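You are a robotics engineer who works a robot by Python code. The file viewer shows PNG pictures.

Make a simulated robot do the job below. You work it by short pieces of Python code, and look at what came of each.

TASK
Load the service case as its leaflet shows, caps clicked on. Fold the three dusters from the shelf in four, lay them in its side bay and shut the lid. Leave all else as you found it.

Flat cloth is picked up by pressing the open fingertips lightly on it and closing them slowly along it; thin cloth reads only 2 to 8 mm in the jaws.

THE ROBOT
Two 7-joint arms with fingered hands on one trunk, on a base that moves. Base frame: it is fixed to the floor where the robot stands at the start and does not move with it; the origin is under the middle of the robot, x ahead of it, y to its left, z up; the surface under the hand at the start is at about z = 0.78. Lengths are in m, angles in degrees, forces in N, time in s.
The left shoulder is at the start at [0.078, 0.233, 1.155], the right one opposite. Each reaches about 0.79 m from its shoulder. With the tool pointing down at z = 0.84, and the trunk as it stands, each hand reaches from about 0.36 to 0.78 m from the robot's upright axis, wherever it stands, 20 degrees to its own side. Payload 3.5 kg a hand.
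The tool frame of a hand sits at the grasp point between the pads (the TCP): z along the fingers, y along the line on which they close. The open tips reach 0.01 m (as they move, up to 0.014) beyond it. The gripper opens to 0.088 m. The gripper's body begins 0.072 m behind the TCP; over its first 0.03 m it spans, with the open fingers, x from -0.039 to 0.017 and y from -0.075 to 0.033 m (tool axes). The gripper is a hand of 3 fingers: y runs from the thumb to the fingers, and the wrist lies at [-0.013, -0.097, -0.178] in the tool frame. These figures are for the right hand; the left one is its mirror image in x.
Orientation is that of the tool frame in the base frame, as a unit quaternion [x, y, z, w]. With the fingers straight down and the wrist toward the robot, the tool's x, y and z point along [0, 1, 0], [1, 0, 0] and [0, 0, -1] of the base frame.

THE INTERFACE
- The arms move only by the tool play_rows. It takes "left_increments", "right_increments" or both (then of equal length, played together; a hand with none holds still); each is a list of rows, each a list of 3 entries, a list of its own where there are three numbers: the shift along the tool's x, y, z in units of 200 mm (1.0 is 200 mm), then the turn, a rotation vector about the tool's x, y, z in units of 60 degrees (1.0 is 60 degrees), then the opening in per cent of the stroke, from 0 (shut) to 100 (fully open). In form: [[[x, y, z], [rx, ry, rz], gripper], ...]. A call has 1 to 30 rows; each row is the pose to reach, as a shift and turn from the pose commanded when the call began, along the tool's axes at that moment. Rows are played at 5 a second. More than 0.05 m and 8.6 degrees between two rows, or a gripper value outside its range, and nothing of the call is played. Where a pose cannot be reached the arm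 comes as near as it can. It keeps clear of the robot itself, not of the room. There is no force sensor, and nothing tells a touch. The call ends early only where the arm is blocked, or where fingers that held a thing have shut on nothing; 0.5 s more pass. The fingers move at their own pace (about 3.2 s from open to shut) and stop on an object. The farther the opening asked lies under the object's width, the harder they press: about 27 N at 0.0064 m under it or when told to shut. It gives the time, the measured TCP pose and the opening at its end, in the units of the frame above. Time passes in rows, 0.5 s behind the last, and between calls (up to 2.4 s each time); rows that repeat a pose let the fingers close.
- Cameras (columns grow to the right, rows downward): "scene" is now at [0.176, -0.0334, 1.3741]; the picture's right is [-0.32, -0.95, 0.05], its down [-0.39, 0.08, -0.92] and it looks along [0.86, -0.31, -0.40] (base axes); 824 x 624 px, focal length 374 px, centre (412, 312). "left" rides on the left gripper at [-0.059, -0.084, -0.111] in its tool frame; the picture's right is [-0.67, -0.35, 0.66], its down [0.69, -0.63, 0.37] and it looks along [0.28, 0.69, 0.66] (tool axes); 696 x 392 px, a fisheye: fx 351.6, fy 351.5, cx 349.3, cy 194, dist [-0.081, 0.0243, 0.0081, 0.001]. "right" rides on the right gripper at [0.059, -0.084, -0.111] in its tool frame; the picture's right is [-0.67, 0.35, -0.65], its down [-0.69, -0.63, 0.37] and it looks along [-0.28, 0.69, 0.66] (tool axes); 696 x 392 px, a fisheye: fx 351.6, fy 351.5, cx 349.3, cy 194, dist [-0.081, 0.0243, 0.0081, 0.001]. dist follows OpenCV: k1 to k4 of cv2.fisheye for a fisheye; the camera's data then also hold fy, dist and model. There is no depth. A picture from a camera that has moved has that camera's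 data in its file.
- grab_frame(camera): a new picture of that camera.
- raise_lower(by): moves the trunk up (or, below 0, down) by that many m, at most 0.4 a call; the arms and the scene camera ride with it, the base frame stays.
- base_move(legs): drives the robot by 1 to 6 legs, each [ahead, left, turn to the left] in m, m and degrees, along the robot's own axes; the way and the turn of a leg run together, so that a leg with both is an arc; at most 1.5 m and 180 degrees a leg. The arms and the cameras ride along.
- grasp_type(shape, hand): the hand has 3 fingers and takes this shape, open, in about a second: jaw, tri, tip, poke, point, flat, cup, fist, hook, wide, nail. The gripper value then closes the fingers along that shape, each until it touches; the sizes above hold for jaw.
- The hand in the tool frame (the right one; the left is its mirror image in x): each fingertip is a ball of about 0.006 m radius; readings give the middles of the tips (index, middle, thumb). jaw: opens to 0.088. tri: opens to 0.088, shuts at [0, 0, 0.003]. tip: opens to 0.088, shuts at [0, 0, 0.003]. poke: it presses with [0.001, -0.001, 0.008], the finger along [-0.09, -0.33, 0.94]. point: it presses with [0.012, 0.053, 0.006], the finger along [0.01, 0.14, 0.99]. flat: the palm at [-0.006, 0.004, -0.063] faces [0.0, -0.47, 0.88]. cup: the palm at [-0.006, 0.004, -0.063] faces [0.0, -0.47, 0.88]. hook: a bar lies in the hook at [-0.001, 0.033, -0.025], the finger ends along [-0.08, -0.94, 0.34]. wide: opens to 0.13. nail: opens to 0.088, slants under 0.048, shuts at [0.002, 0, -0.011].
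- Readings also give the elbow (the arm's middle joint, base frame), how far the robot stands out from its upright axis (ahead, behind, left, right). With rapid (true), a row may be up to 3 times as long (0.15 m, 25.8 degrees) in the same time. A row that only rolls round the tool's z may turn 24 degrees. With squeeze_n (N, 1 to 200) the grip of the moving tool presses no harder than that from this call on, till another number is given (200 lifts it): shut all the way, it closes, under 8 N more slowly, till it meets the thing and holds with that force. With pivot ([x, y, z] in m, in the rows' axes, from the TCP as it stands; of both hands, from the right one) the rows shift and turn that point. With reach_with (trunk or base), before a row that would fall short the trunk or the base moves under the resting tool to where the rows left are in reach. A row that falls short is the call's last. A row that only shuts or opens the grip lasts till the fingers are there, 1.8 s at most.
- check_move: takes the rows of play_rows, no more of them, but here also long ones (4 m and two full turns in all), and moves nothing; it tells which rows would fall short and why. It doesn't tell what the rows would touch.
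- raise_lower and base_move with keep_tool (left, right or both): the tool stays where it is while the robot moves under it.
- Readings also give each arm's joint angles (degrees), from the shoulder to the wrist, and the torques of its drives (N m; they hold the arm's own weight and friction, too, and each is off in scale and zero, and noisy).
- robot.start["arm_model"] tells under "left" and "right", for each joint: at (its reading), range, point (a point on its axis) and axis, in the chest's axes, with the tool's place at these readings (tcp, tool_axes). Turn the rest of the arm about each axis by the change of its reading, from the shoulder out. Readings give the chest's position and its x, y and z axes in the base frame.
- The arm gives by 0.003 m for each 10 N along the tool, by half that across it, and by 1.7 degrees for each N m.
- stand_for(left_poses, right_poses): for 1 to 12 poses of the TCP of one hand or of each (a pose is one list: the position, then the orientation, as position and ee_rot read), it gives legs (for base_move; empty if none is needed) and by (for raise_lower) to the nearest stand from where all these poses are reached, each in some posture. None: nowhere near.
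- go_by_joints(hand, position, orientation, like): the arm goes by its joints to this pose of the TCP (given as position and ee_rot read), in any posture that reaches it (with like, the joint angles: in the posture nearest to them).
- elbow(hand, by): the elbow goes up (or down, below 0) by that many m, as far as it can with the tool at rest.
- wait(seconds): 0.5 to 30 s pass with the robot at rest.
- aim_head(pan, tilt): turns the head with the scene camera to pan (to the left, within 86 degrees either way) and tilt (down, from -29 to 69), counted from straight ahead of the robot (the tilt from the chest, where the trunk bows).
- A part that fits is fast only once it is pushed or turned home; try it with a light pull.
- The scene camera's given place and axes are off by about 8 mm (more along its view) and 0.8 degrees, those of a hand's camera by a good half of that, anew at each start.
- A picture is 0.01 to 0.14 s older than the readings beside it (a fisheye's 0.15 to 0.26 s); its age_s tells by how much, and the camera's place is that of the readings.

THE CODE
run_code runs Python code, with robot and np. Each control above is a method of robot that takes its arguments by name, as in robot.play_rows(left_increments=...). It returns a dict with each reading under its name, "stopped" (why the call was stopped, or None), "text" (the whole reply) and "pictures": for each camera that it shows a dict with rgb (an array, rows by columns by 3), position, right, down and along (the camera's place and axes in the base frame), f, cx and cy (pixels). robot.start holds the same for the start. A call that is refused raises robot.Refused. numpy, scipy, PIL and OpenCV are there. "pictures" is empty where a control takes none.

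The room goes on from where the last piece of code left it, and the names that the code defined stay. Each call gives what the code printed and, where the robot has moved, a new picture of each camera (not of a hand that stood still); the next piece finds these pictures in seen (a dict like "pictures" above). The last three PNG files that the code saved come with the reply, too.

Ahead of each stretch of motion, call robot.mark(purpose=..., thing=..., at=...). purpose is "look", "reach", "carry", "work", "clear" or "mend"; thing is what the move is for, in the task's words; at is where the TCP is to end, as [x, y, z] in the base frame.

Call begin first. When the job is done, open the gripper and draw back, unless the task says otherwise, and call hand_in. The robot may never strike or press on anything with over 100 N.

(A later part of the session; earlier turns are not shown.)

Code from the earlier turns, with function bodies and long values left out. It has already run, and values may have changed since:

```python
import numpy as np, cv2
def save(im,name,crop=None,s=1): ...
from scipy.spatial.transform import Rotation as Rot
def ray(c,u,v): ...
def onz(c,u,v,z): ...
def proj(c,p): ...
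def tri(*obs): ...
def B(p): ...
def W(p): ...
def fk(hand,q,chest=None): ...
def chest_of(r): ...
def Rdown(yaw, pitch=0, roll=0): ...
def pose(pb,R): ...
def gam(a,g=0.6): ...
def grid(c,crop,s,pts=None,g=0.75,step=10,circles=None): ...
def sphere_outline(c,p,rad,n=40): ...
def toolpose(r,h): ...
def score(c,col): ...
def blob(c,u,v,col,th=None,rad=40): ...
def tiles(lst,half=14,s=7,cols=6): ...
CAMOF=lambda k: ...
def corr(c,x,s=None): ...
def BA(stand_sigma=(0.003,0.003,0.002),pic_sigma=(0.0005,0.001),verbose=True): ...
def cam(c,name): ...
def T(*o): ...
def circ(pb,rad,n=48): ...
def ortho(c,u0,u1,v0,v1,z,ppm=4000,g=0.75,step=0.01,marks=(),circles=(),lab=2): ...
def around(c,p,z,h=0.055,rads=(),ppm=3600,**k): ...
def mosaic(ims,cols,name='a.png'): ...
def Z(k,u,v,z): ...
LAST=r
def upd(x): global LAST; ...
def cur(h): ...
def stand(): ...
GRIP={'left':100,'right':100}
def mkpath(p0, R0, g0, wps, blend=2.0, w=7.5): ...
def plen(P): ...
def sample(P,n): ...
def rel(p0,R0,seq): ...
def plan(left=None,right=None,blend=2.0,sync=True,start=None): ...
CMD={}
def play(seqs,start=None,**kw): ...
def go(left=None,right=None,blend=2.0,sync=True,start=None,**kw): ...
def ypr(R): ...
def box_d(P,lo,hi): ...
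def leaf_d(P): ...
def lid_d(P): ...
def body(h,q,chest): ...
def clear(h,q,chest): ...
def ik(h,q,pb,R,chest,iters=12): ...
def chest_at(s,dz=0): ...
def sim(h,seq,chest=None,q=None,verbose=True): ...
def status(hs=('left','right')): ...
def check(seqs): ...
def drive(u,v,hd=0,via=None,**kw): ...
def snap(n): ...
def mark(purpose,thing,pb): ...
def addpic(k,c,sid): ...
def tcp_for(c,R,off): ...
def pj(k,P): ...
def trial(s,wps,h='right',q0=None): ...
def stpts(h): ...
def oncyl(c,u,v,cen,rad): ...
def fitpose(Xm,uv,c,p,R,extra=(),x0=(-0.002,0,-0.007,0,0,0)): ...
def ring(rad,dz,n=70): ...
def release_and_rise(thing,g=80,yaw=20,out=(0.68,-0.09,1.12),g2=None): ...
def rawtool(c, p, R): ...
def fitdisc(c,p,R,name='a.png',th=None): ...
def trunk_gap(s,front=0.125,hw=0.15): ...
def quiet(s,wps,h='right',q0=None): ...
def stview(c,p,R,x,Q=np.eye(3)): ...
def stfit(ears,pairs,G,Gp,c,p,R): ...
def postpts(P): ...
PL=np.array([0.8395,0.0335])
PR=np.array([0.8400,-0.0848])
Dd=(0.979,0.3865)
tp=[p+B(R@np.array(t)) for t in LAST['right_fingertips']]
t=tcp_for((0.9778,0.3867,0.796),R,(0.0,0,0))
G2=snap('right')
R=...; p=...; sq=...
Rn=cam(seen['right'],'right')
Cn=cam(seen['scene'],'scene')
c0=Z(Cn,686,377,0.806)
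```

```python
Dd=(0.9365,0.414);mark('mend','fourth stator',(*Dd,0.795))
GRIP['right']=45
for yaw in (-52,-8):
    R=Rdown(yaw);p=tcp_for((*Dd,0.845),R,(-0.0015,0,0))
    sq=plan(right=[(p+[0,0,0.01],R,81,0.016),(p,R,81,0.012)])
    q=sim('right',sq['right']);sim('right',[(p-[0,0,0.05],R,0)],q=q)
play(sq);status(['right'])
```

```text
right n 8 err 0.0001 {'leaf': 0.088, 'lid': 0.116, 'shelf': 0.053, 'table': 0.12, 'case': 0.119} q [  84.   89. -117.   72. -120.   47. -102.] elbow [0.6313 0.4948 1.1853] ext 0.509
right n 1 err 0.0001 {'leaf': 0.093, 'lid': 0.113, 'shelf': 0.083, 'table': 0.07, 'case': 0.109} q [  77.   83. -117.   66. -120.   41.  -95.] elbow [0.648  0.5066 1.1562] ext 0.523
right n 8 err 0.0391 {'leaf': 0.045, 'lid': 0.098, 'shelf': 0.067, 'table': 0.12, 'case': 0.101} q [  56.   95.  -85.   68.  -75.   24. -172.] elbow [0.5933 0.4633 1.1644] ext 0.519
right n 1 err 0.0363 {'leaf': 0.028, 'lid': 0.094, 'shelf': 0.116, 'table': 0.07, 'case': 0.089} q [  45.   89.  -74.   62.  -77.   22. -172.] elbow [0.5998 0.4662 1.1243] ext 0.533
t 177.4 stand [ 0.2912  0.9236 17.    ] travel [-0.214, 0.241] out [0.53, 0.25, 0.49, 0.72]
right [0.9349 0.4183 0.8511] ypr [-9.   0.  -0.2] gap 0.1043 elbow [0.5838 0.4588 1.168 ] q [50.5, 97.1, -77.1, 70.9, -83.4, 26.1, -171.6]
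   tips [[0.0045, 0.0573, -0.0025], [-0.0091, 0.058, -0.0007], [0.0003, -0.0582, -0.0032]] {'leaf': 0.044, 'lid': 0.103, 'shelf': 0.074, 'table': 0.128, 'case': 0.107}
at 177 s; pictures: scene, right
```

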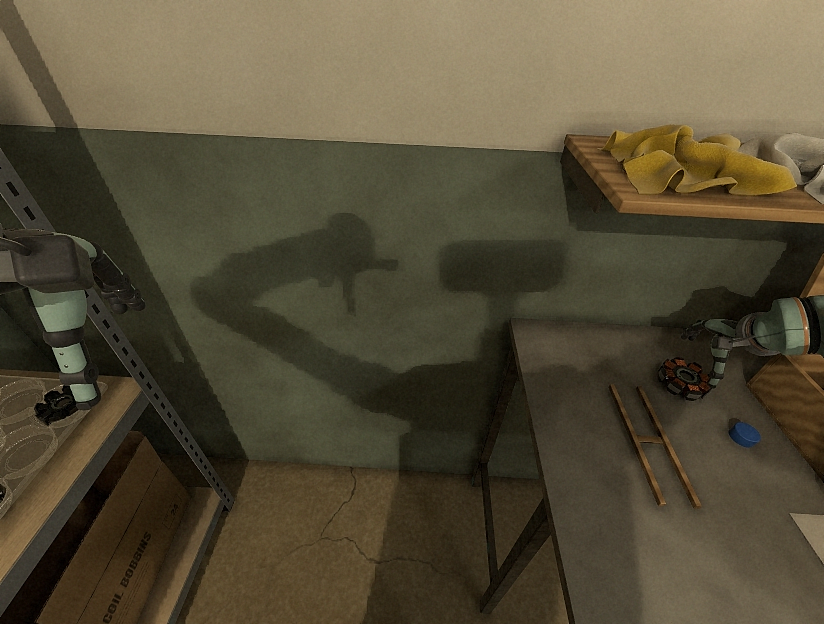

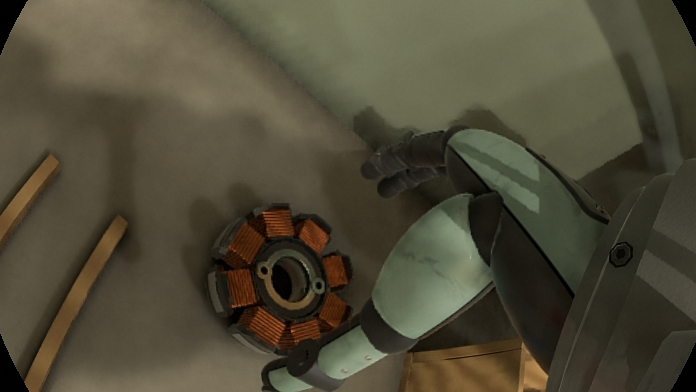

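```python
Rn=cam(seen['right'],'right');p,R=cur('right')
tp=[p+B(R@np.array(t)) for t in LAST['right_fingertips']];print(tp)
mosaic([ortho(Rn,0.87,1.005,0.345,0.48,0.806,5500,marks=[Dd]+tp,circles=[(*Dd,0.0165),(*Dd,0.043)],g=0.55)],1)
```

```text
[array([0.9922, 0.4137, 0.8536]), array([0.9908, 0.4002, 0.8518]), array([0.8775, 0.4277, 0.8543])]
at 177 s; pictures: a.png
```

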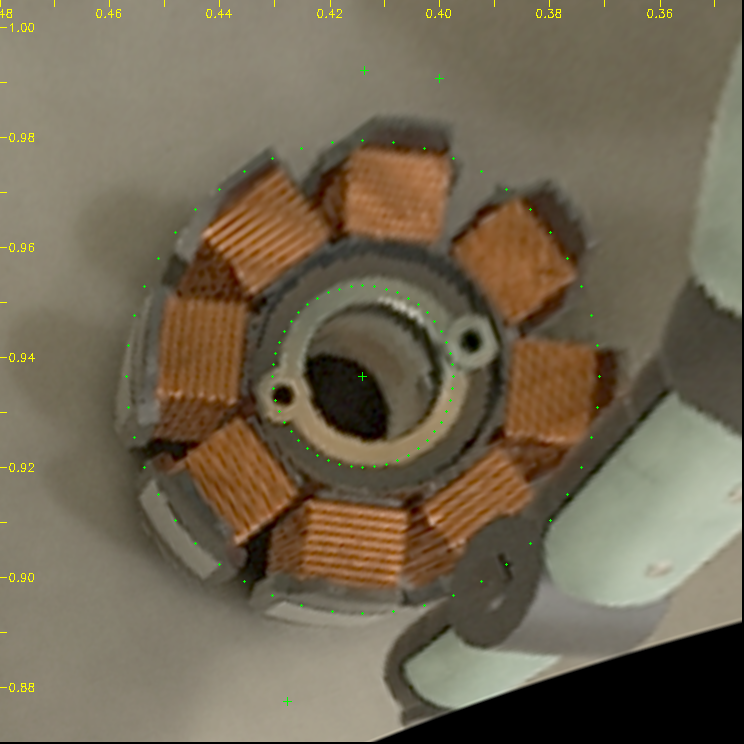

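```python
Dd=(0.938,0.4114);R=Rdown(-51.7);t=tcp_for((*Dd,0.7945),R,(-0.0012,0,0))
st_={'right':CMD['right']}
sq=plan(right=[((t[0],t[1],0.845),R,81,0.014),((t[0],t[1],0.83),R,81,0.014)],blend=1.0,start=st_)
q=sim('right',sq['right']);sim('right',[(t,R,0)],q=q)
play(sq,start=st_);status(['right'])
```

```text
right n 8 err 0.0001 {'leaf': 0.044, 'lid': 0.1, 'shelf': 0.066, 'table': 0.105, 'case': 0.102} q [  60.   89.  -85.   70. -129.   54. -108.] elbow [0.6187 0.4796 1.1491] ext 0.514
right n 1 err 0.0000 {'leaf': 0.067, 'lid': 0.11, 'shelf': 0.099, 'table': 0.07, 'case': 0.106} q [  57.   85.  -85.   66. -130.   50. -105.] elbow [0.6272 0.4866 1.1276] ext 0.524
t 179.6 stand [ 0.2912  0.9236 17.    ] travel [-0.214, 0.241] out [0.51, 0.25, 0.49, 0.75]
right [0.9373 0.4151 0.8366] ypr [-52.3   0.    0.1] gap 0.1038 elbow [0.6123 0.4765 1.154 ] q [58.9, 90.9, -81.8, 72.7, -131.2, 56.5, -107.5]
   tips [[0.0045, 0.0573, -0.0025], [-0.0091, 0.058, -0.0007], [0.0003, -0.0582, -0.0032]] {'leaf': 0.072, 'lid': 0.116, 'shelf': 0.072, 'table': 0.114, 'case': 0.116}
at 180 s; pictures: scene, right
```

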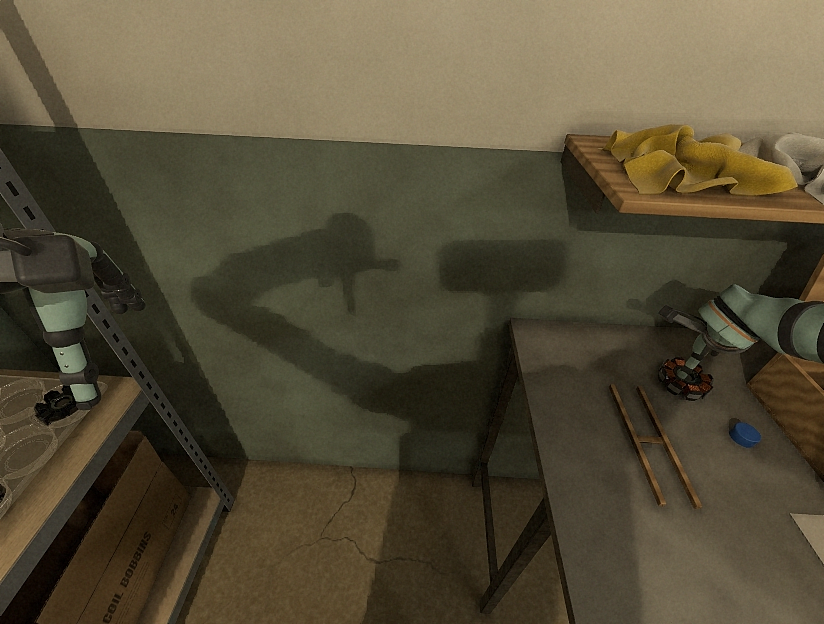

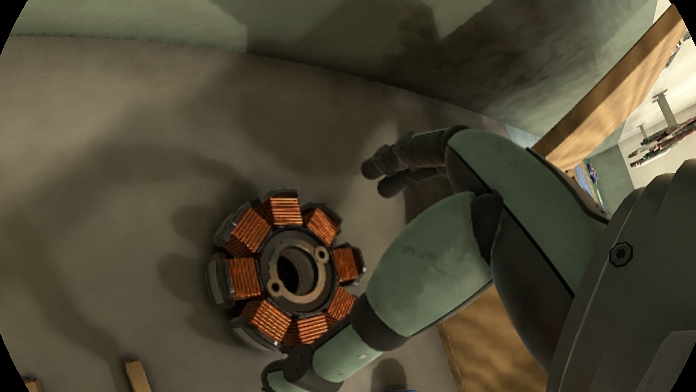

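```python
Rn=cam(seen['right'],'right');e1,e2=Z(Rn,273.5,287.5,0.806),Z(Rn,321.5,254,0.806);print((e1+e2)/2,np.degrees(np.arctan2(*(e2-e1)[1::-1])))
sq=plan(right=[((t[0],t[1],0.82),R,80,0.012),(t,R,79,0.014)],blend=1.0);sq['right']+=[(t,R,79),(t,R,0),(t,R,0)]
play(sq,squeeze_n=28);status(['right'])
G2=snap('right');Gp=cur('right')
p,R=cur('right')
sq=plan(right=[(p+[-0.003,0.003,0.04],None,0,0.014),((0.86,0.55,0.86),Rdown(-35),0,0.028),((0.77,0.70,0.95),Rdown(-8),0,0.035),((0.745,0.85,1.12),Rdown(15),0,0.04)],blend=3)
sim('right',sq['right'])
```

```text
[0.9386 0.412  0.806 ] -74.46892674534531
t 182.3 stand [ 0.2912  0.9236 17.    ] travel [-0.214, 0.241] out [0.51, 0.25, 0.49, 0.74]
right [0.939  0.4116 0.7953] ypr [-51.8   0.2  -0.2] gap 0.0889 elbow [0.6227 0.4844 1.128 ] q [55.3, 85.6, -82.1, 66.9, -131.7, 51.7, -104.8]
   tips [[0.0048, 0.0519, 0.001], [-0.0083, 0.0464, 0.0035], [-0.0001, -0.0519, 0.0009]] {'leaf': 0.064, 'lid': 0.11, 'shelf': 0.1, 'table': 0.072, 'case': 0.105}
right n 23 err 0.0041 {'leaf': 0.066, 'lid': 0.11, 'shelf': 0.077, 'table': 0.073, 'case': 0.106} q [ 101.   86.  -58.  135. -129.  107. -138.] elbow [0.6454 0.5295 1.2499] ext 0.279
at 182 s; pictures: scene, right
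```

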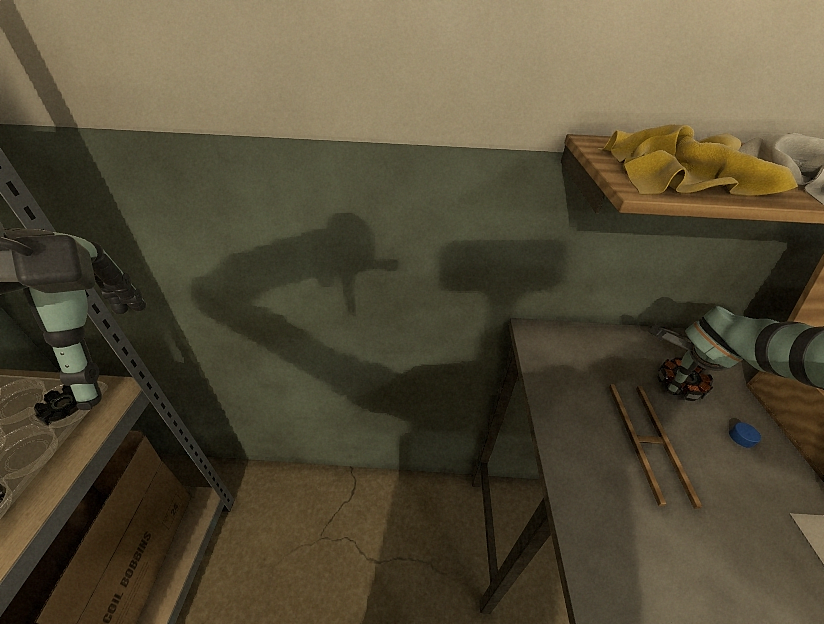

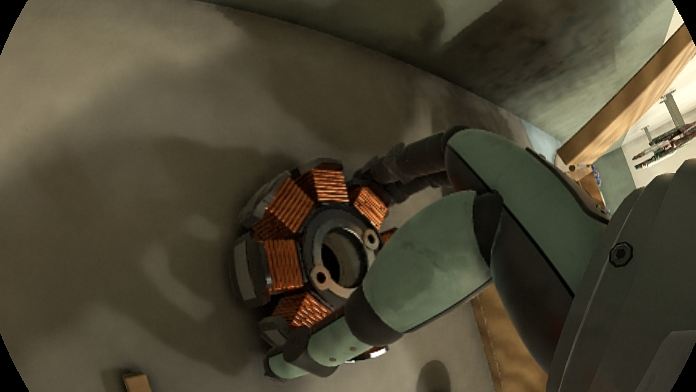

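```python
mark('carry','fourth stator',(0.84,0.033,0.845))
G2=cam(seen['right'],'right')
p,R=cur('right')
go(right=[(p+[-0.002,0.002,0.03],None,0,0.01)],blend=1.5);status(['right'])
p,R=cur('right')
for wp in ([((0.87,0.53,0.86),Rdown(-30),0,0.028),((0.80,0.66,0.95),Rdown(0),0,0.035),((0.76,0.85,1.12),Rdown(17),0,0.04)],):
    sq=plan(right=wp,blend=3);q=LAST['right_joint angles']
    for a,b,c in sq['right']:
        q,e=ik('right',q,a,b,chest_of(LAST));print(np.round(q),round(e,4),{k:round(v,3) for k,v in clear('right',q,chest_of(LAST)).items() if k in('leaf','shelf')})
```

```text
t 183.8 stand [ 0.2912  0.9236 17.    ] travel [-0.214, 0.241] out [0.5, 0.25, 0.49, 0.74]
right [0.9372 0.4133 0.8246] ypr [-51.8   0.1  -0.1] gap 0.0827 elbow [0.6142 0.4776 1.148 ] q [57.6, 89.8, -81.7, 71.7, -131.7, 55.1, -106.8]
   tips [[0.0063, 0.041, 0.0049], [-0.0105, 0.05, 0.0031], [0.0003, -0.0454, 0.002]] {'leaf': 0.068, 'lid': 0.113, 'shelf': 0.08, 'table': 0.102, 'case': 0.111}
[  58.   90.  -82.   73. -132.   55. -107.] 0.0 {'leaf': np.float64(0.069), 'shelf': np.float64(0.081)}
[  58.   92.  -82.   77. -134.   55. -105.] 0.0 {'leaf': np.float64(0.07), 'shelf': np.float64(0.081)}
[  58.   94.  -82.   84. -137.   55. -103.] 0.0 {'leaf': np.float64(0.073), 'shelf': np.float64(0.082)}
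[  58.   97.  -82.   91. -140.   56. -102.] 0.0 {'leaf': np.float64(0.078), 'shelf': np.float64(0.084)}
[  58.  100.  -81.   98. -143.   56. -101.] 0.0 {'leaf': np.float64(0.085), 'shelf': np.float64(0.083)}
[  59.  102.  -81.  104. -145.   56. -101.] 0.0 {'leaf': np.float64(0.093), 'shelf': np.float64(0.081)}
[  59.  105.  -80.  111. -146.   57. -102.] 0.0 {'leaf': np.float64(0.103), 'shelf': np.float64(0.078)}
[  61.  107.  -80.  117. -147.   57. -104.] 0.0 {'leaf': np.float64(0.115), 'shelf': np.float64(0.076)}
[  62.  110.  -78.  122. -146.   58. -107.] 0.0 {'leaf': np.float64(0.129), 'shelf': np.float64(0.075)}
[  64.  112.  -77.  127. -144.   58. -111.] 0.0 {'leaf': np.float64(0.143), 'shelf': np.float64(0.077)}
[  66.  113.  -75.  132. -142.   59. -116.] 0.0 {'leaf': np.float64(0.156), 'shelf': np.float64(0.08)}
[  68.  113.  -72.  135. -139.   62. -120.] 0.0 {'leaf': np.float64(0.168), 'shelf': np.float64(0.084)}
[  72.  112.  -68.  138. -136.   67. -124.] 0.0 {'leaf': np.float64(0.175), 'shelf': np.float64(0.082)}
[  76.  109.  -65.  139. -133.   74. -128.] 0.0 {'leaf': np.float64(0.17), 'shelf': np.float64(0.074)}
[  80.  105.  -61.  139. -131.   82. -132.] 0.0 {'leaf': np.float64(0.163), 'shelf': np.float64(0.066)}
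[  85.  100.  -58.  138. -130.   90. -135.] 0.0 {'leaf': np.float64(0.159), 'shelf': np.float64(0.072)}
[  90.   94.  -56.  136. -129.   97. -138.] 0.0 {'leaf': np.float64(0.163), 'shelf': np.float64(0.089)}
[  94.   89.  -56.  134. -129.  102. -140.] 0.0 {'leaf': np.float64(0.174), 'shelf': np.float64(0.106)}
[  97.   86.  -56.  133. -129.  104. -141.] 0.0 {'leaf': np.float64(0.183), 'shelf': np.float64(0.118)}
[  98.   85.  -56.  132. -129.  105. -141.] 0.0001 {'leaf': np.float64(0.188), 'shelf': np.float64(0.124)}
at 184 s; pictures: scene, right
```

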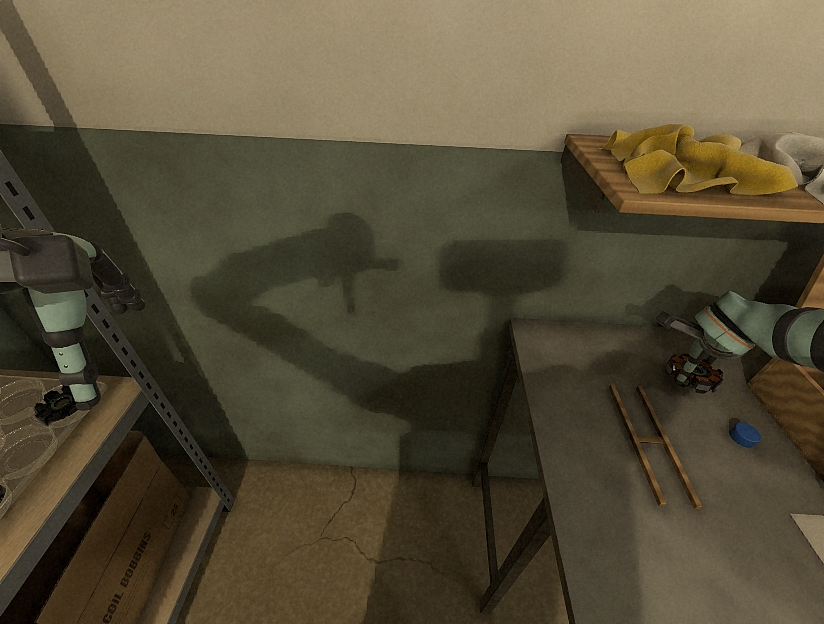

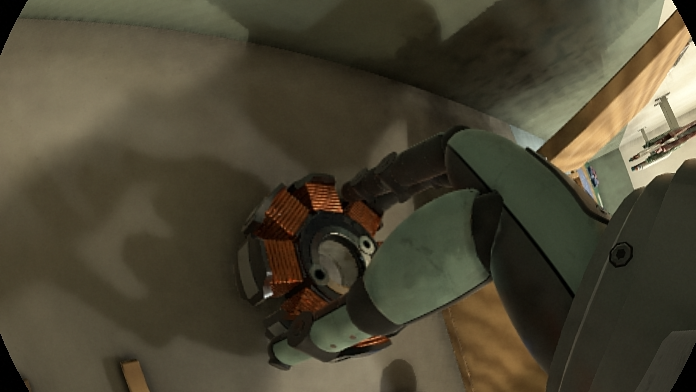

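```python
Rn=cam(seen['right'],'right');Cn=cam(seen['scene'],'scene');p,R=cur('right')
hG=np.array([-0.001,0.0,Gp[0][2]-0.806])
u0,v0=pj(Cn,W(p)).astype(int)
mosaic([grid(G2,(225,150,425,375),3,g=0.55),grid(Rn,(225,150,425,375),3,g=0.55),grid(Cn,(u0-45,v0-45,u0+45,v0+45),7,stview(Cn,p,R,np.array([0,0,-0.004])),g=0.55)],3)
```

```text
at 184 s; pictures: a.png
```

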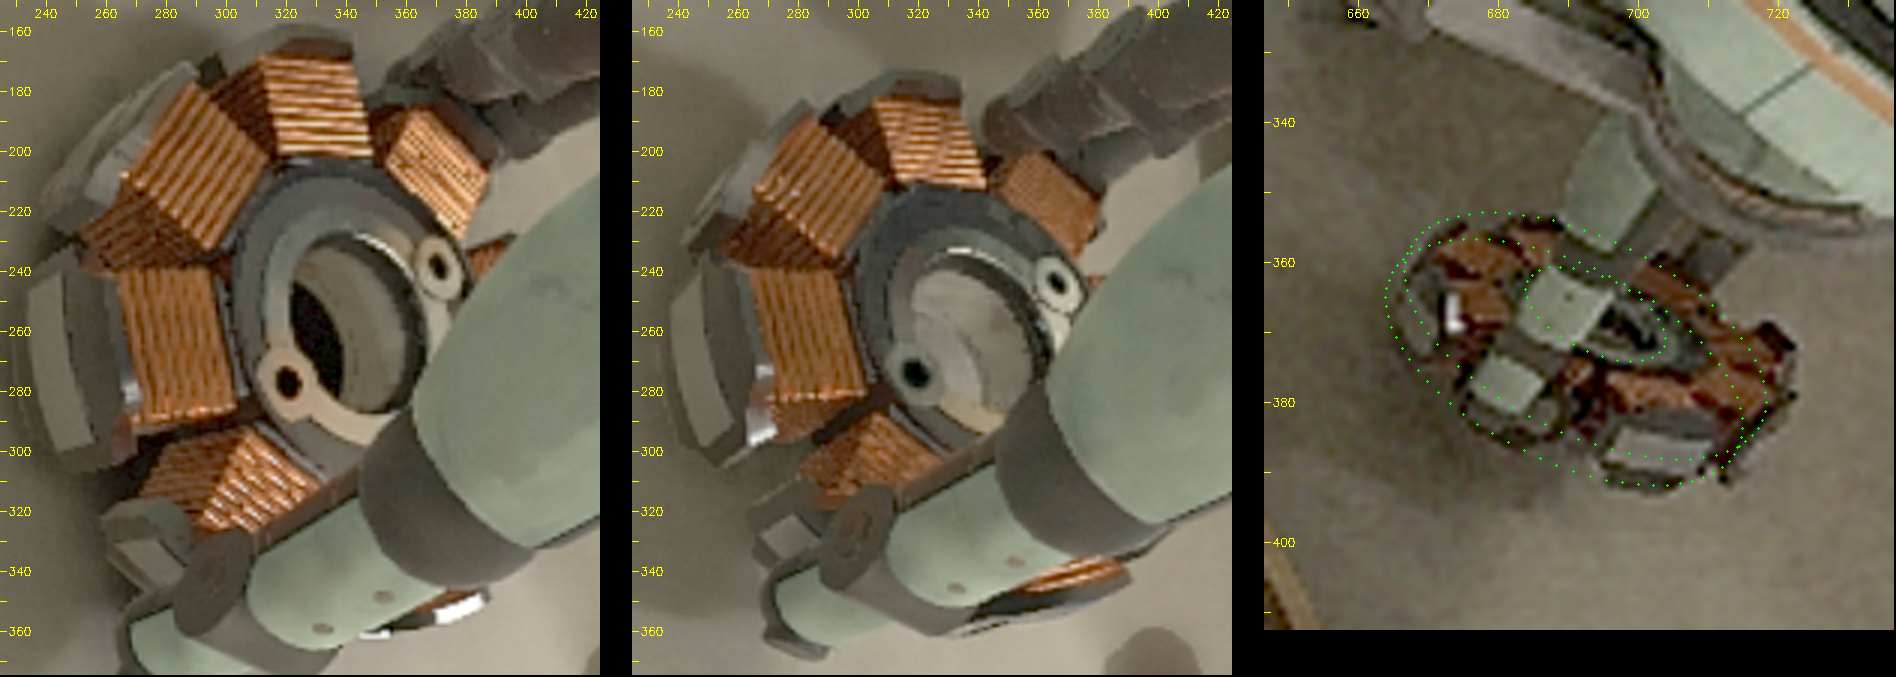

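```python
pairs=[((320.5,277),(319.5,274)),((370.7,238.5),(366.3,244)),((264,238),(265,239)),((294,237),(294,239)),((303,286),(302,281)),((271,290),(273,283)),((289,177),(285,187)),((315,202),(309,212)),((295,233),(292,236)),((266,208),(266,213)),((312,169),(306,182)),((342,170),(334,184)),((348,202),(342,213)),((318,200),(312,210)),((363,186),(356,200)),((388,209),(381,218)),((307,292),(307,287))]
x=stfit(((320.5,277),(370.7,238.5)),pairs,G2,Gp,Rn,p,R)
Q=Rot.from_rotvec(x[3:]).as_matrix()
for tp in LAST['right_fingertips']: print(Q.T@(np.array(tp)-x[:3]))
```

```text
at grasp [ 0.0003 -0.0013 -0.0107] 0.03534371659865456
fit [-0.0037  0.0038 -0.002 ] [ 6.865  -7.6954  3.0558] res [-0.2  0.6 -0.4 -0.3 -0.4 -0.7 -1.6 -0.1  0.9  0.5 -0.4  0.1  0.3  2.
  1.4 -1.5  1.1 -0.4 -0.5  0.5  0.1  1.1  0.2  0.8 -0.3 -1.3  1.2 -1.1
 -0.8 -1.3  0.   1.1  0.  -0. ]
[0.0125 0.0371 0.0009]
[-0.004   0.0468  0.0002]
[ 0.0023 -0.0485  0.0094]
at 184 s; pictures: none, as the robot has not moved
```

```python
mark('mend','fourth stator',(0.938,0.412,0.797))
p,R=cur('right');t=np.array([p[0],p[1],0.806])
sq=plan(right=[(t,R,0,0.007)],blend=1.0);sq['right']+=[(t,R,0),(t,R,80),(t,R,80)]
play(sq);status(['right'])
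```

```text
t 186.3 stand [ 0.2912  0.9236 17.    ] travel [-0.214, 0.241] out [0.5, 0.25, 0.49, 0.75]
right [0.9367 0.4133 0.8062] ypr [-51.8   0.2  -0.2] gap 0.1078 elbow [0.6189 0.4811 1.137 ] q [56.0, 87.5, -81.8, 69.5, -132.1, 53.2, -105.0]
   tips [[0.0046, 0.0589, -0.0034], [-0.0088, 0.0584, -0.0023], [0.0004, -0.0591, -0.0028]] {'leaf': 0.065, 'lid': 0.112, 'shelf': 0.093, 'table': 0.084, 'case': 0.108}
at 186 s; pictures: scene, right
```

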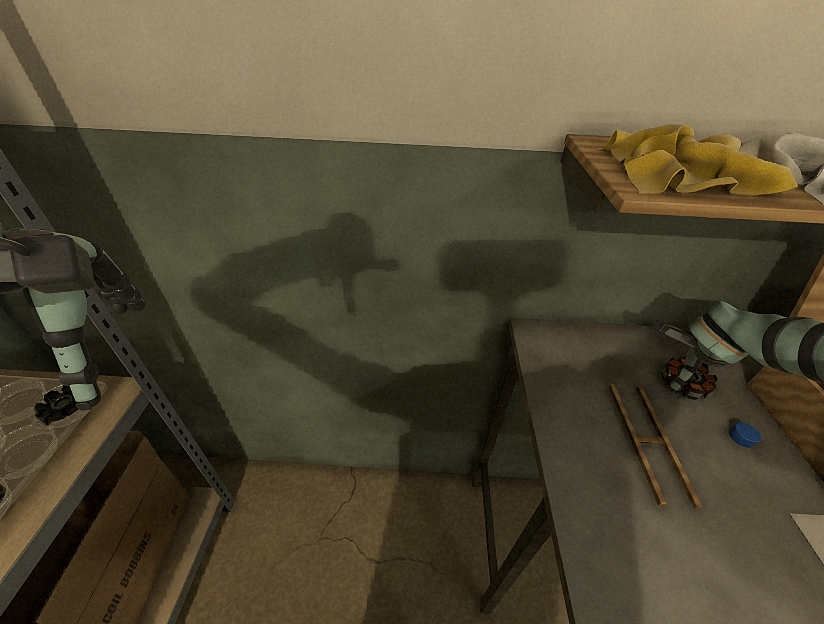

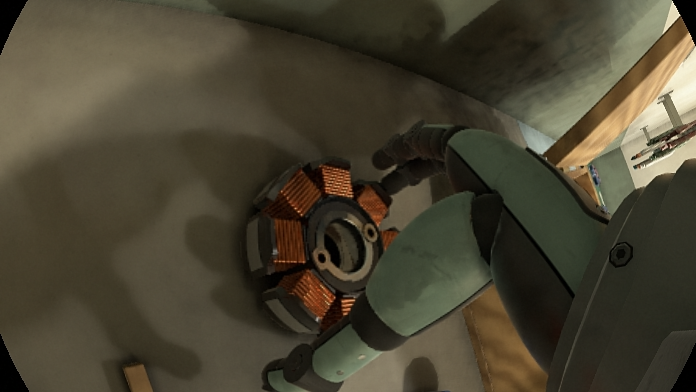

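```python
Rn=cam(seen['right'],'right');p,R=cur('right')
tp=[p+B(R@np.array(t)) for t in LAST['right_fingertips']];print(tp)
mosaic([ortho(Rn,0.87,1.005,0.345,0.48,0.806,5500,marks=[Dd]+tp,circles=[(*Dd,0.0165),(*Dd,0.043)],g=0.55)],1)
```

```text
[array([0.9767, 0.3699, 0.8098]), array([0.9659, 0.362 , 0.8087]), array([0.9005, 0.46  , 0.8088])]
at 186 s; pictures: a.png
```

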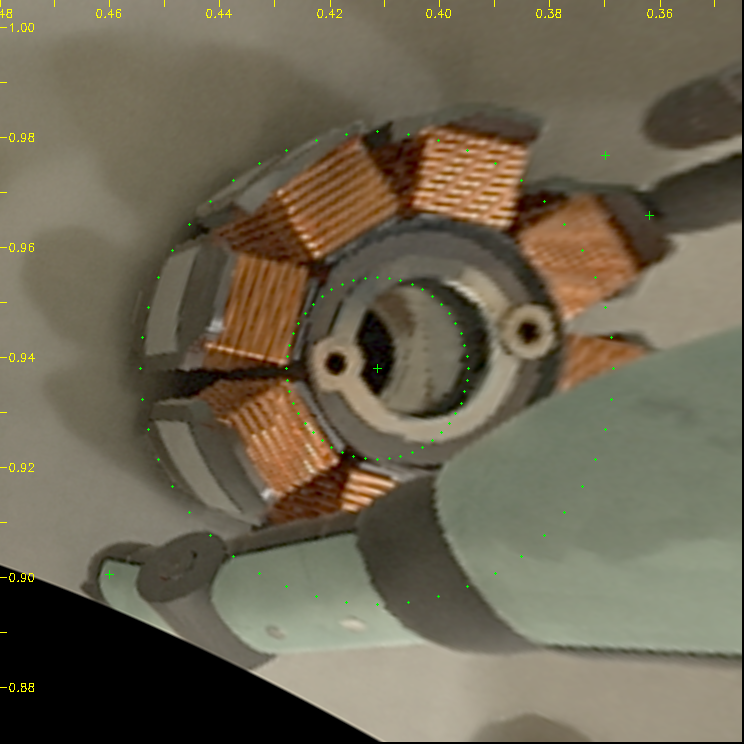

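```python
Dd=(0.9419,0.4012);R=Rdown(-58.2);t=tcp_for((*Dd,0.7968),R,(-0.002,0,0))
sq=plan(right=[((t[0],t[1],0.804),R,80,0.007),(t,R,79,0.007)],blend=1.0);sq['right']+=[(t,R,79),(t,R,0),(t,R,0)]
play(sq,squeeze_n=28);status(['right'])
G2=snap('right');Gp=cur('right')
mark('carry','fourth stator',(0.84,0.033,0.845))
p,R=cur('right')
go(right=[(p+[-0.002,0.002,0.03],None,0,0.01)],blend=1.5);status(['right'])
save(G2,'a.png',(225,150,425,375),3)
```

```text
t 189.2 stand [ 0.2912  0.9236 17.    ] travel [-0.214, 0.241] out [0.52, 0.25, 0.49, 0.76]
right [0.9437 0.4019 0.7985] ypr [-58.1  -0.1  -0.2] gap 0.0799 elbow [0.6311 0.4912 1.122 ] q [56.6, 83.4, -81.9, 61.9, -130.2, 56.1, -105.5]
   tips [[0.008, 0.0476, 0.0039], [-0.0099, 0.0459, 0.0035], [0.0011, -0.0488, 0.0008]] {'leaf': 0.07, 'lid': 0.101, 'shelf': 0.094, 'table': 0.077, 'case': 0.098}
t 190.7 stand [ 0.2912  0.9236 17.    ] travel [-0.214, 0.241] out [0.52, 0.25, 0.49, 0.75]
right [0.9418 0.4039 0.8263] ypr [-58.1  -0.2  -0.3] gap 0.079 elbow [0.6227 0.4844 1.142 ] q [58.9, 87.5, -81.7, 66.8, -130.6, 59.6, -107.0]
   tips [[0.0063, 0.0351, 0.0053], [-0.0101, 0.0506, 0.0039], [0.0009, -0.0436, 0.0027]] {'leaf': 0.072, 'lid': 0.105, 'shelf': 0.074, 'table': 0.104, 'case': 0.104}
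at 191 s; pictures: scene, right, a.png
```

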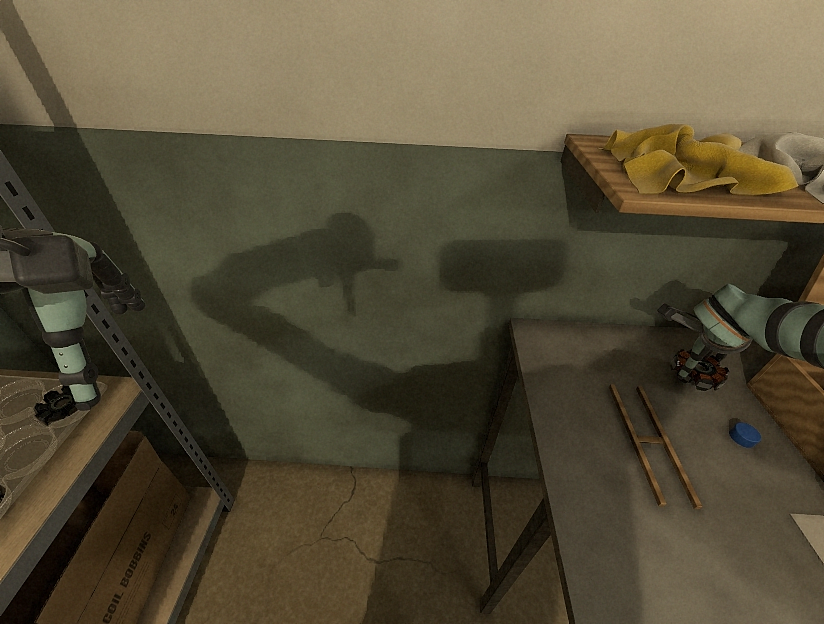

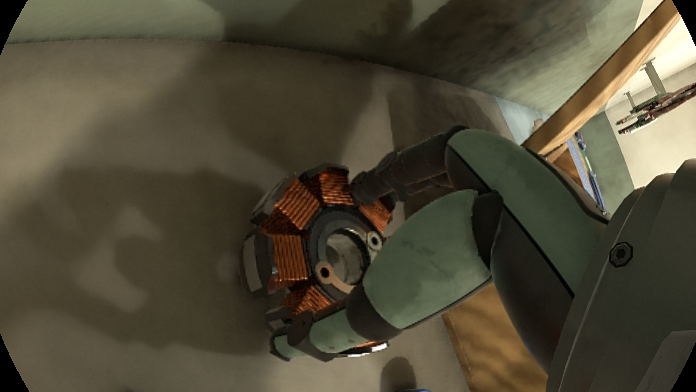

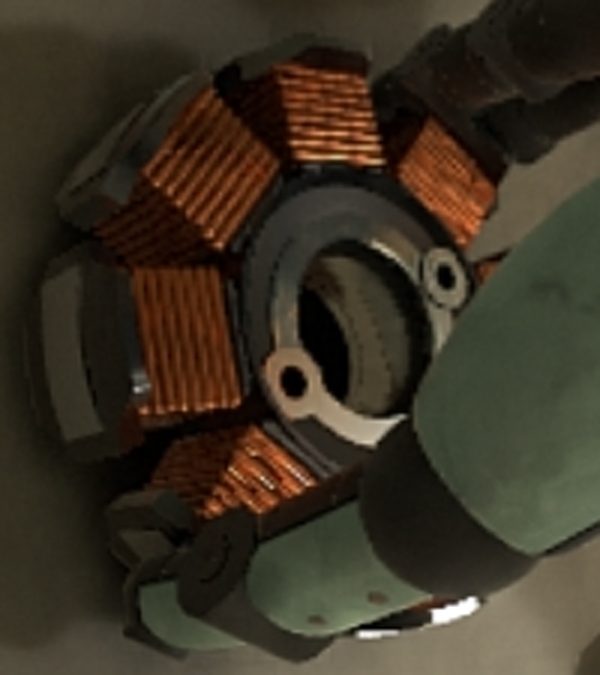

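```python
sq=plan(right=[((0.87,0.53,0.86),Rdown(-32),0,0.028),((0.80,0.66,0.95),Rdown(0),0,0.035),((0.755,0.85,1.12),Rdown(17),0,0.04)],blend=3)
sim('right',sq['right']);play(sq);print(LAST['right_fingertips'])
if not LAST['stopped']:
    drive(0.215,-0.035,17,via=[(0.215,0.85,17),(0.195,0.70,17)]);status(['right'])
    Rn=snap('right');Cn=snap('scene');p,R=cur('right');u0,v0=pj(Cn,W(p)).astype(int)
    mosaic([grid(G2,(225,150,425,375),3,g=0.55),grid(Rn,(225,150,425,375),3,g=0.55),grid(Cn,(u0-55,v0-50,u0+55,v0+50),6,stview(Cn,p,R,np.array([-0.003,0.003,-0.005])),g=0.55)],3)
```

```text
right n 20 err 0.0001 {'leaf': 0.073, 'lid': 0.11, 'shelf': 0.069, 'table': 0.103, 'case': 0.109} q [  99.   85.  -56.  133. -129.  106. -141.] elbow [0.6482 0.5279 1.2439] ext 0.287
[[0.0035, 0.0358, 0.0053], [-0.0086, 0.0478, 0.0036], [0.0006, -0.0446, 0.0032]]
t 201.1 stand [ 0.2149 -0.0313 17.1   ] travel [-0.214, 0.24] out [0.48, 0.25, 0.49, 0.54]
right [ 0.6802 -0.1056  1.1208] ypr [16.8  0.2 -0. ] gap 0.081 elbow [ 0.5712 -0.429   1.247 ] q [99.9, 85.9, -56.3, 133.6, -128.3, 105.7, -140.1]
   tips [[0.0035, 0.0358, 0.0053], [-0.0086, 0.0478, 0.0036], [0.0008, -0.0444, 0.0027]] {'leaf': 0.15, 'lid': 0.326, 'shelf': 0.246, 'table': 0.314, 'case': 0.308}
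at 201 s; pictures: scene, right, left, a.png
```

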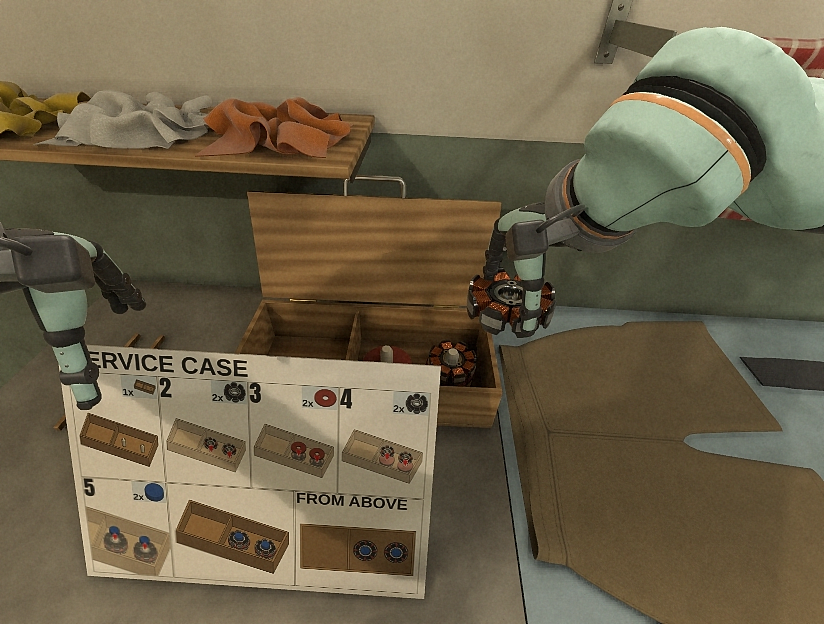

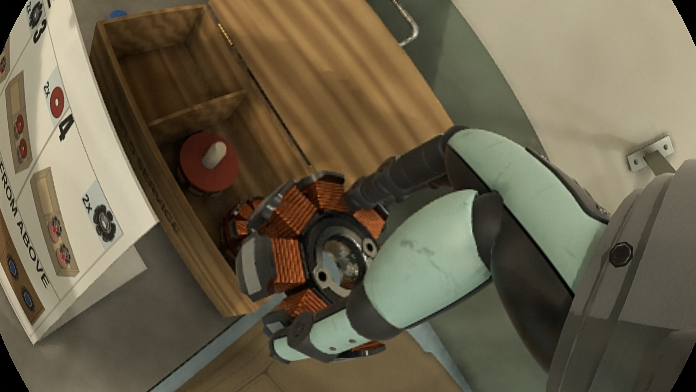

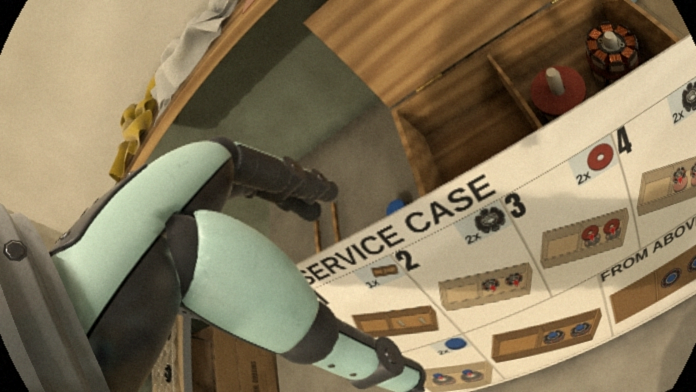

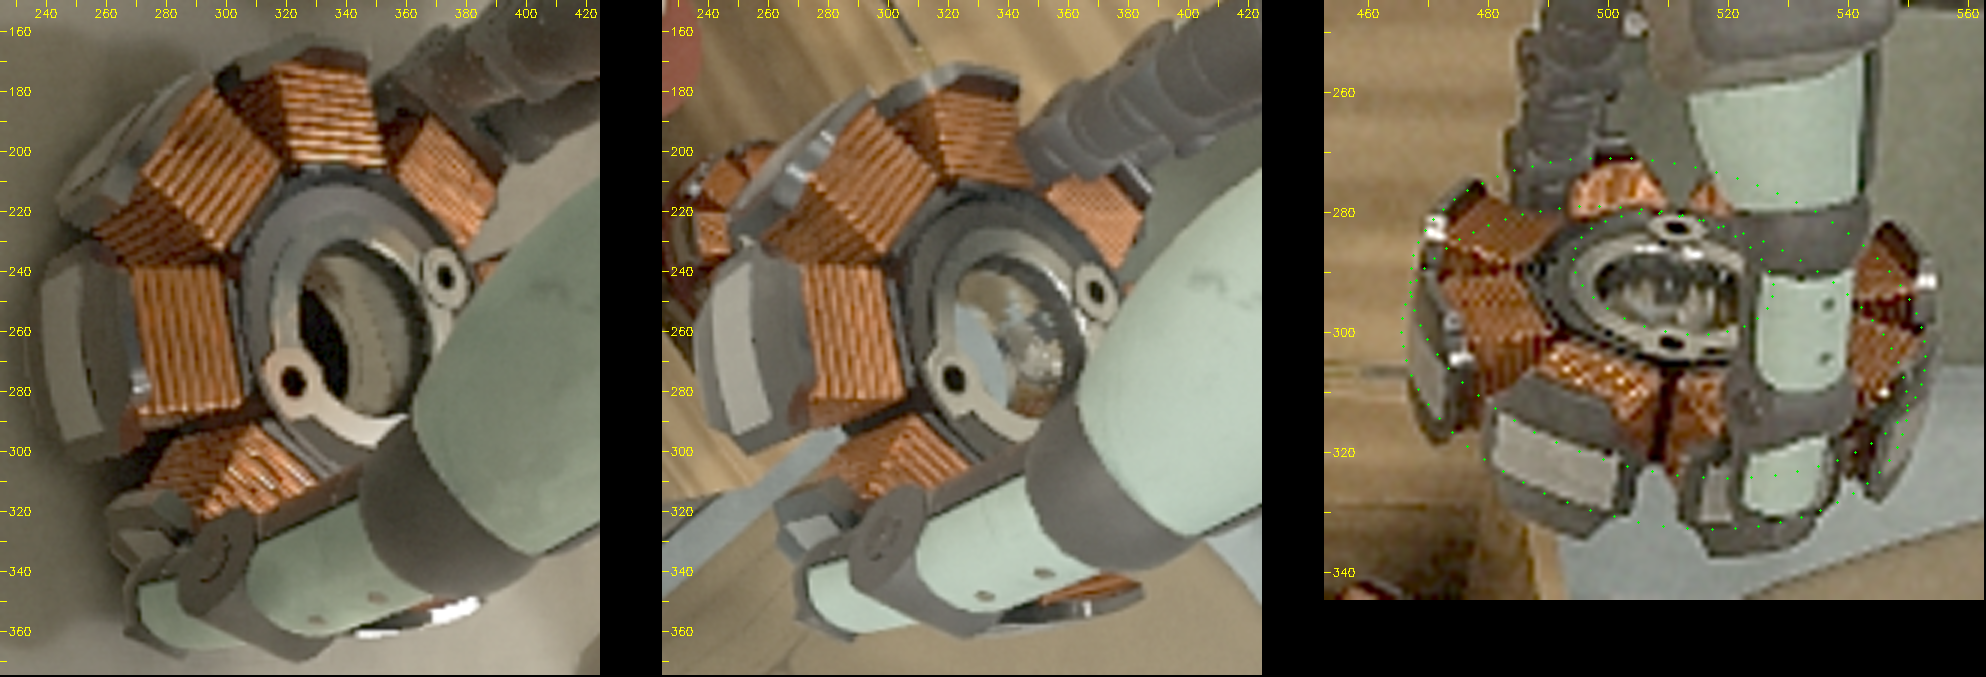

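```python
def stfit2(ears,pairs,G,Gp,c,p,R,extra):
    e1,e2=Z(G,*ears[0],0.806),Z(G,*ears[1],0.806);cen=(e1+e2)/2;x0=Gp[1].T@W(cen-Gp[0]);print('at grasp',x0,np.linalg.norm(e1-e2))
    Xm=np.array([Gp[1].T@W(Z(G,*a,0.8055)-cen) for a,b in pairs]);uv=np.array([b for a,b in pairs])
    return fitpose(Xm,uv,c,p,R,[(cc,Xm[i],u) for cc,i,u in extra],x0=list(x0)+[0,0,0])
pairs=[((322.5,277),(322,275.7)),((373,241.5),(369.3,246.7)),((269,238),(272,237.5)),((299,238),(299,238)),((306,283),(305,282)),((272,288),(275,283)),((295,179),(293,186)),((319,203),(316,208)),((298,233),(298,234)),((272,209),(276,210)),((316,171),(315,180)),((346,173),(342,182)),((322,203),(319,209)),((391,211),(385,219)),((381,232),(376,238)),((311,291),(310,288))]
x=stfit2(((322.5,277),(373,241.5)),pairs,G2,Gp,Rn,p,R,[(Cn,0,(510.5,301.5)),(Cn,1,(511.5,282.5))])
Q=Rot.from_rotvec([x[3],x[4],0]).as_matrix();off=x[:3]
R=Rdown(36)@Q.T;p=tcp_for((*PL,0.912),R,off)
sq=plan(right=[((0.80,-0.015,1.04),R,0,0.04),((p[0],p[1],0.95),R,0,0.035),(p,R,0,0.02)])
q=sim('right',sq['right']);sim('right',[(p-[0,0,d],R,0) for d in np.linspace(0,0.06,4)],q=q);print(ypr(R))
```

```text
at grasp [-0.0028  0.0013 -0.0075] 0.03586127576060564
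fit [-0.0061  0.0036 -0.0008] [ 4.5484 -1.9593  2.454 ] res [-0.4  0.1 -0.7 -0.6 -0.8 -0.4  0.1  0.7  1.2 -1.7 -0.7 -0.   1.7 -0.5
  1.2  0.2  0.1  0.2 -2.2  1.1 -1.  -0.6 -0.2  0.6  1.  -0.6 -0.   0.2
 -0.  -0.2  1.   0.   1.7  1.2  0.9  0.6]
right n 12 err 0.0000 {'leaf': 0.048, 'lid': 0.109, 'shelf': 0.102, 'table': 0.184, 'case': 0.084} q [  77.   52.  -67.   94. -144.   64. -148.] elbow [ 0.6501 -0.3107  1.1002] ext 0.443
right n 4 err 0.0000 {'leaf': 0.043, 'lid': 0.09, 'shelf': 0.114, 'table': 0.123, 'case': 0.023} q [  71.   48.  -68.   90. -149.   58. -146.] elbow [ 0.6442 -0.3052  1.0657] ext 0.456
[35.922   4.5476  1.9634]
at 201 s; pictures: none, as the robot has not moved
```

```python
play(sq);status(['right'])
```

```text
t 204.5 stand [ 0.215  -0.0313 17.1   ] travel [-0.214, 0.24] out [0.67, 0.25, 0.49, 0.46]
right [0.8332 0.0341 0.9102] ypr [36.   4.6  2.1] gap 0.081 elbow [ 0.6493 -0.3155  1.105 ] q [77.2, 52.8, -67.7, 95.3, -144.0, 63.7, -147.1]
   tips [[0.0035, 0.0358, 0.0053], [-0.0097, 0.0495, 0.0038], [-0.0022, -0.0445, 0.0032]] {'leaf': 0.046, 'lid': 0.112, 'shelf': 0.117, 'table': 0.186, 'case': 0.086}
at 204 s; pictures: scene, right
```

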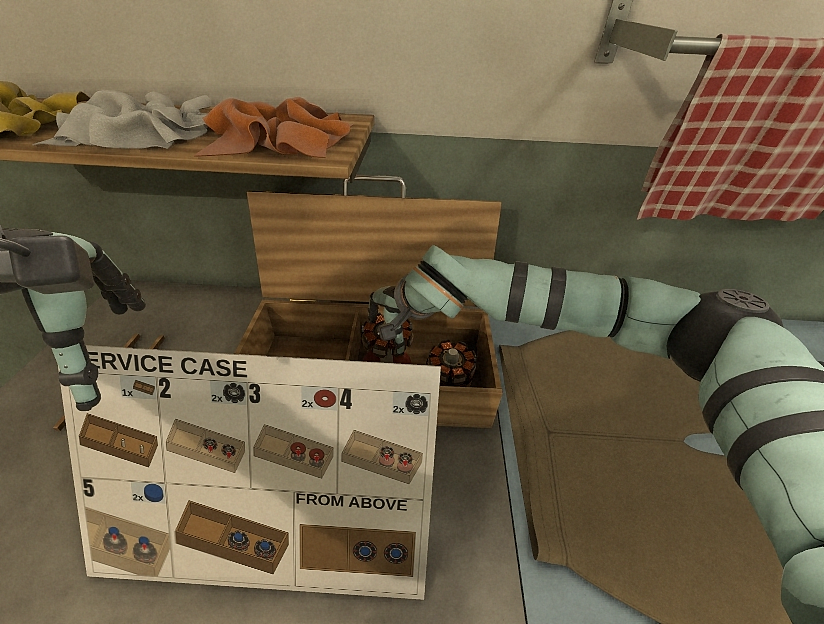

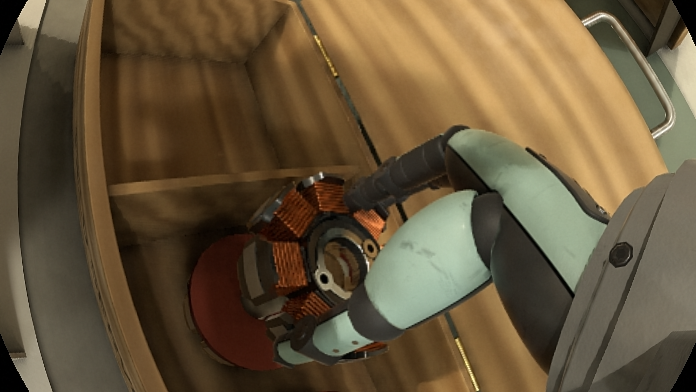

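```python
Rn=cam(seen['right'],'right');Ln=snap('left');p,R=cur('right')
h=p+B(R@off);print('hub',h,'post',PL)
def postpts(P): return np.vstack([circ((*P,0.8655),0.008,16),circ((*P,0.827),0.0102,24),circ((*P,0.827),0.046,60)])
al=np.vstack([postpts(PR),postpts(PL),circ(h,0.0165,30),circ(h-[0,0,0.007],0.043,70)])
u0,v0=pj(Ln,W(h)).astype(int)
mosaic([grid(Rn,(180,140,420,385),3,pj(Rn,al),g=0.55),grid(Ln,(u0-50,0,u0+90,120),6,pj(Ln,al),g=0.6)],2)
mosaic([around(Rn,h,h[2],h=0.03,rads=(0.0165,),ppm=7000,g=0.5),around(Ln,h,h[2],h=0.03,rads=(0.0165,),ppm=7000,g=0.5),around(Ln,PR,0.8655,h=0.03,rads=(0.008,),ppm=7000,g=0.5)],3,'b.png')
```

```text
hub [0.8397 0.0312 0.911 ] post [0.8395 0.0335]
at 204 s; pictures: a.png, b.png
```

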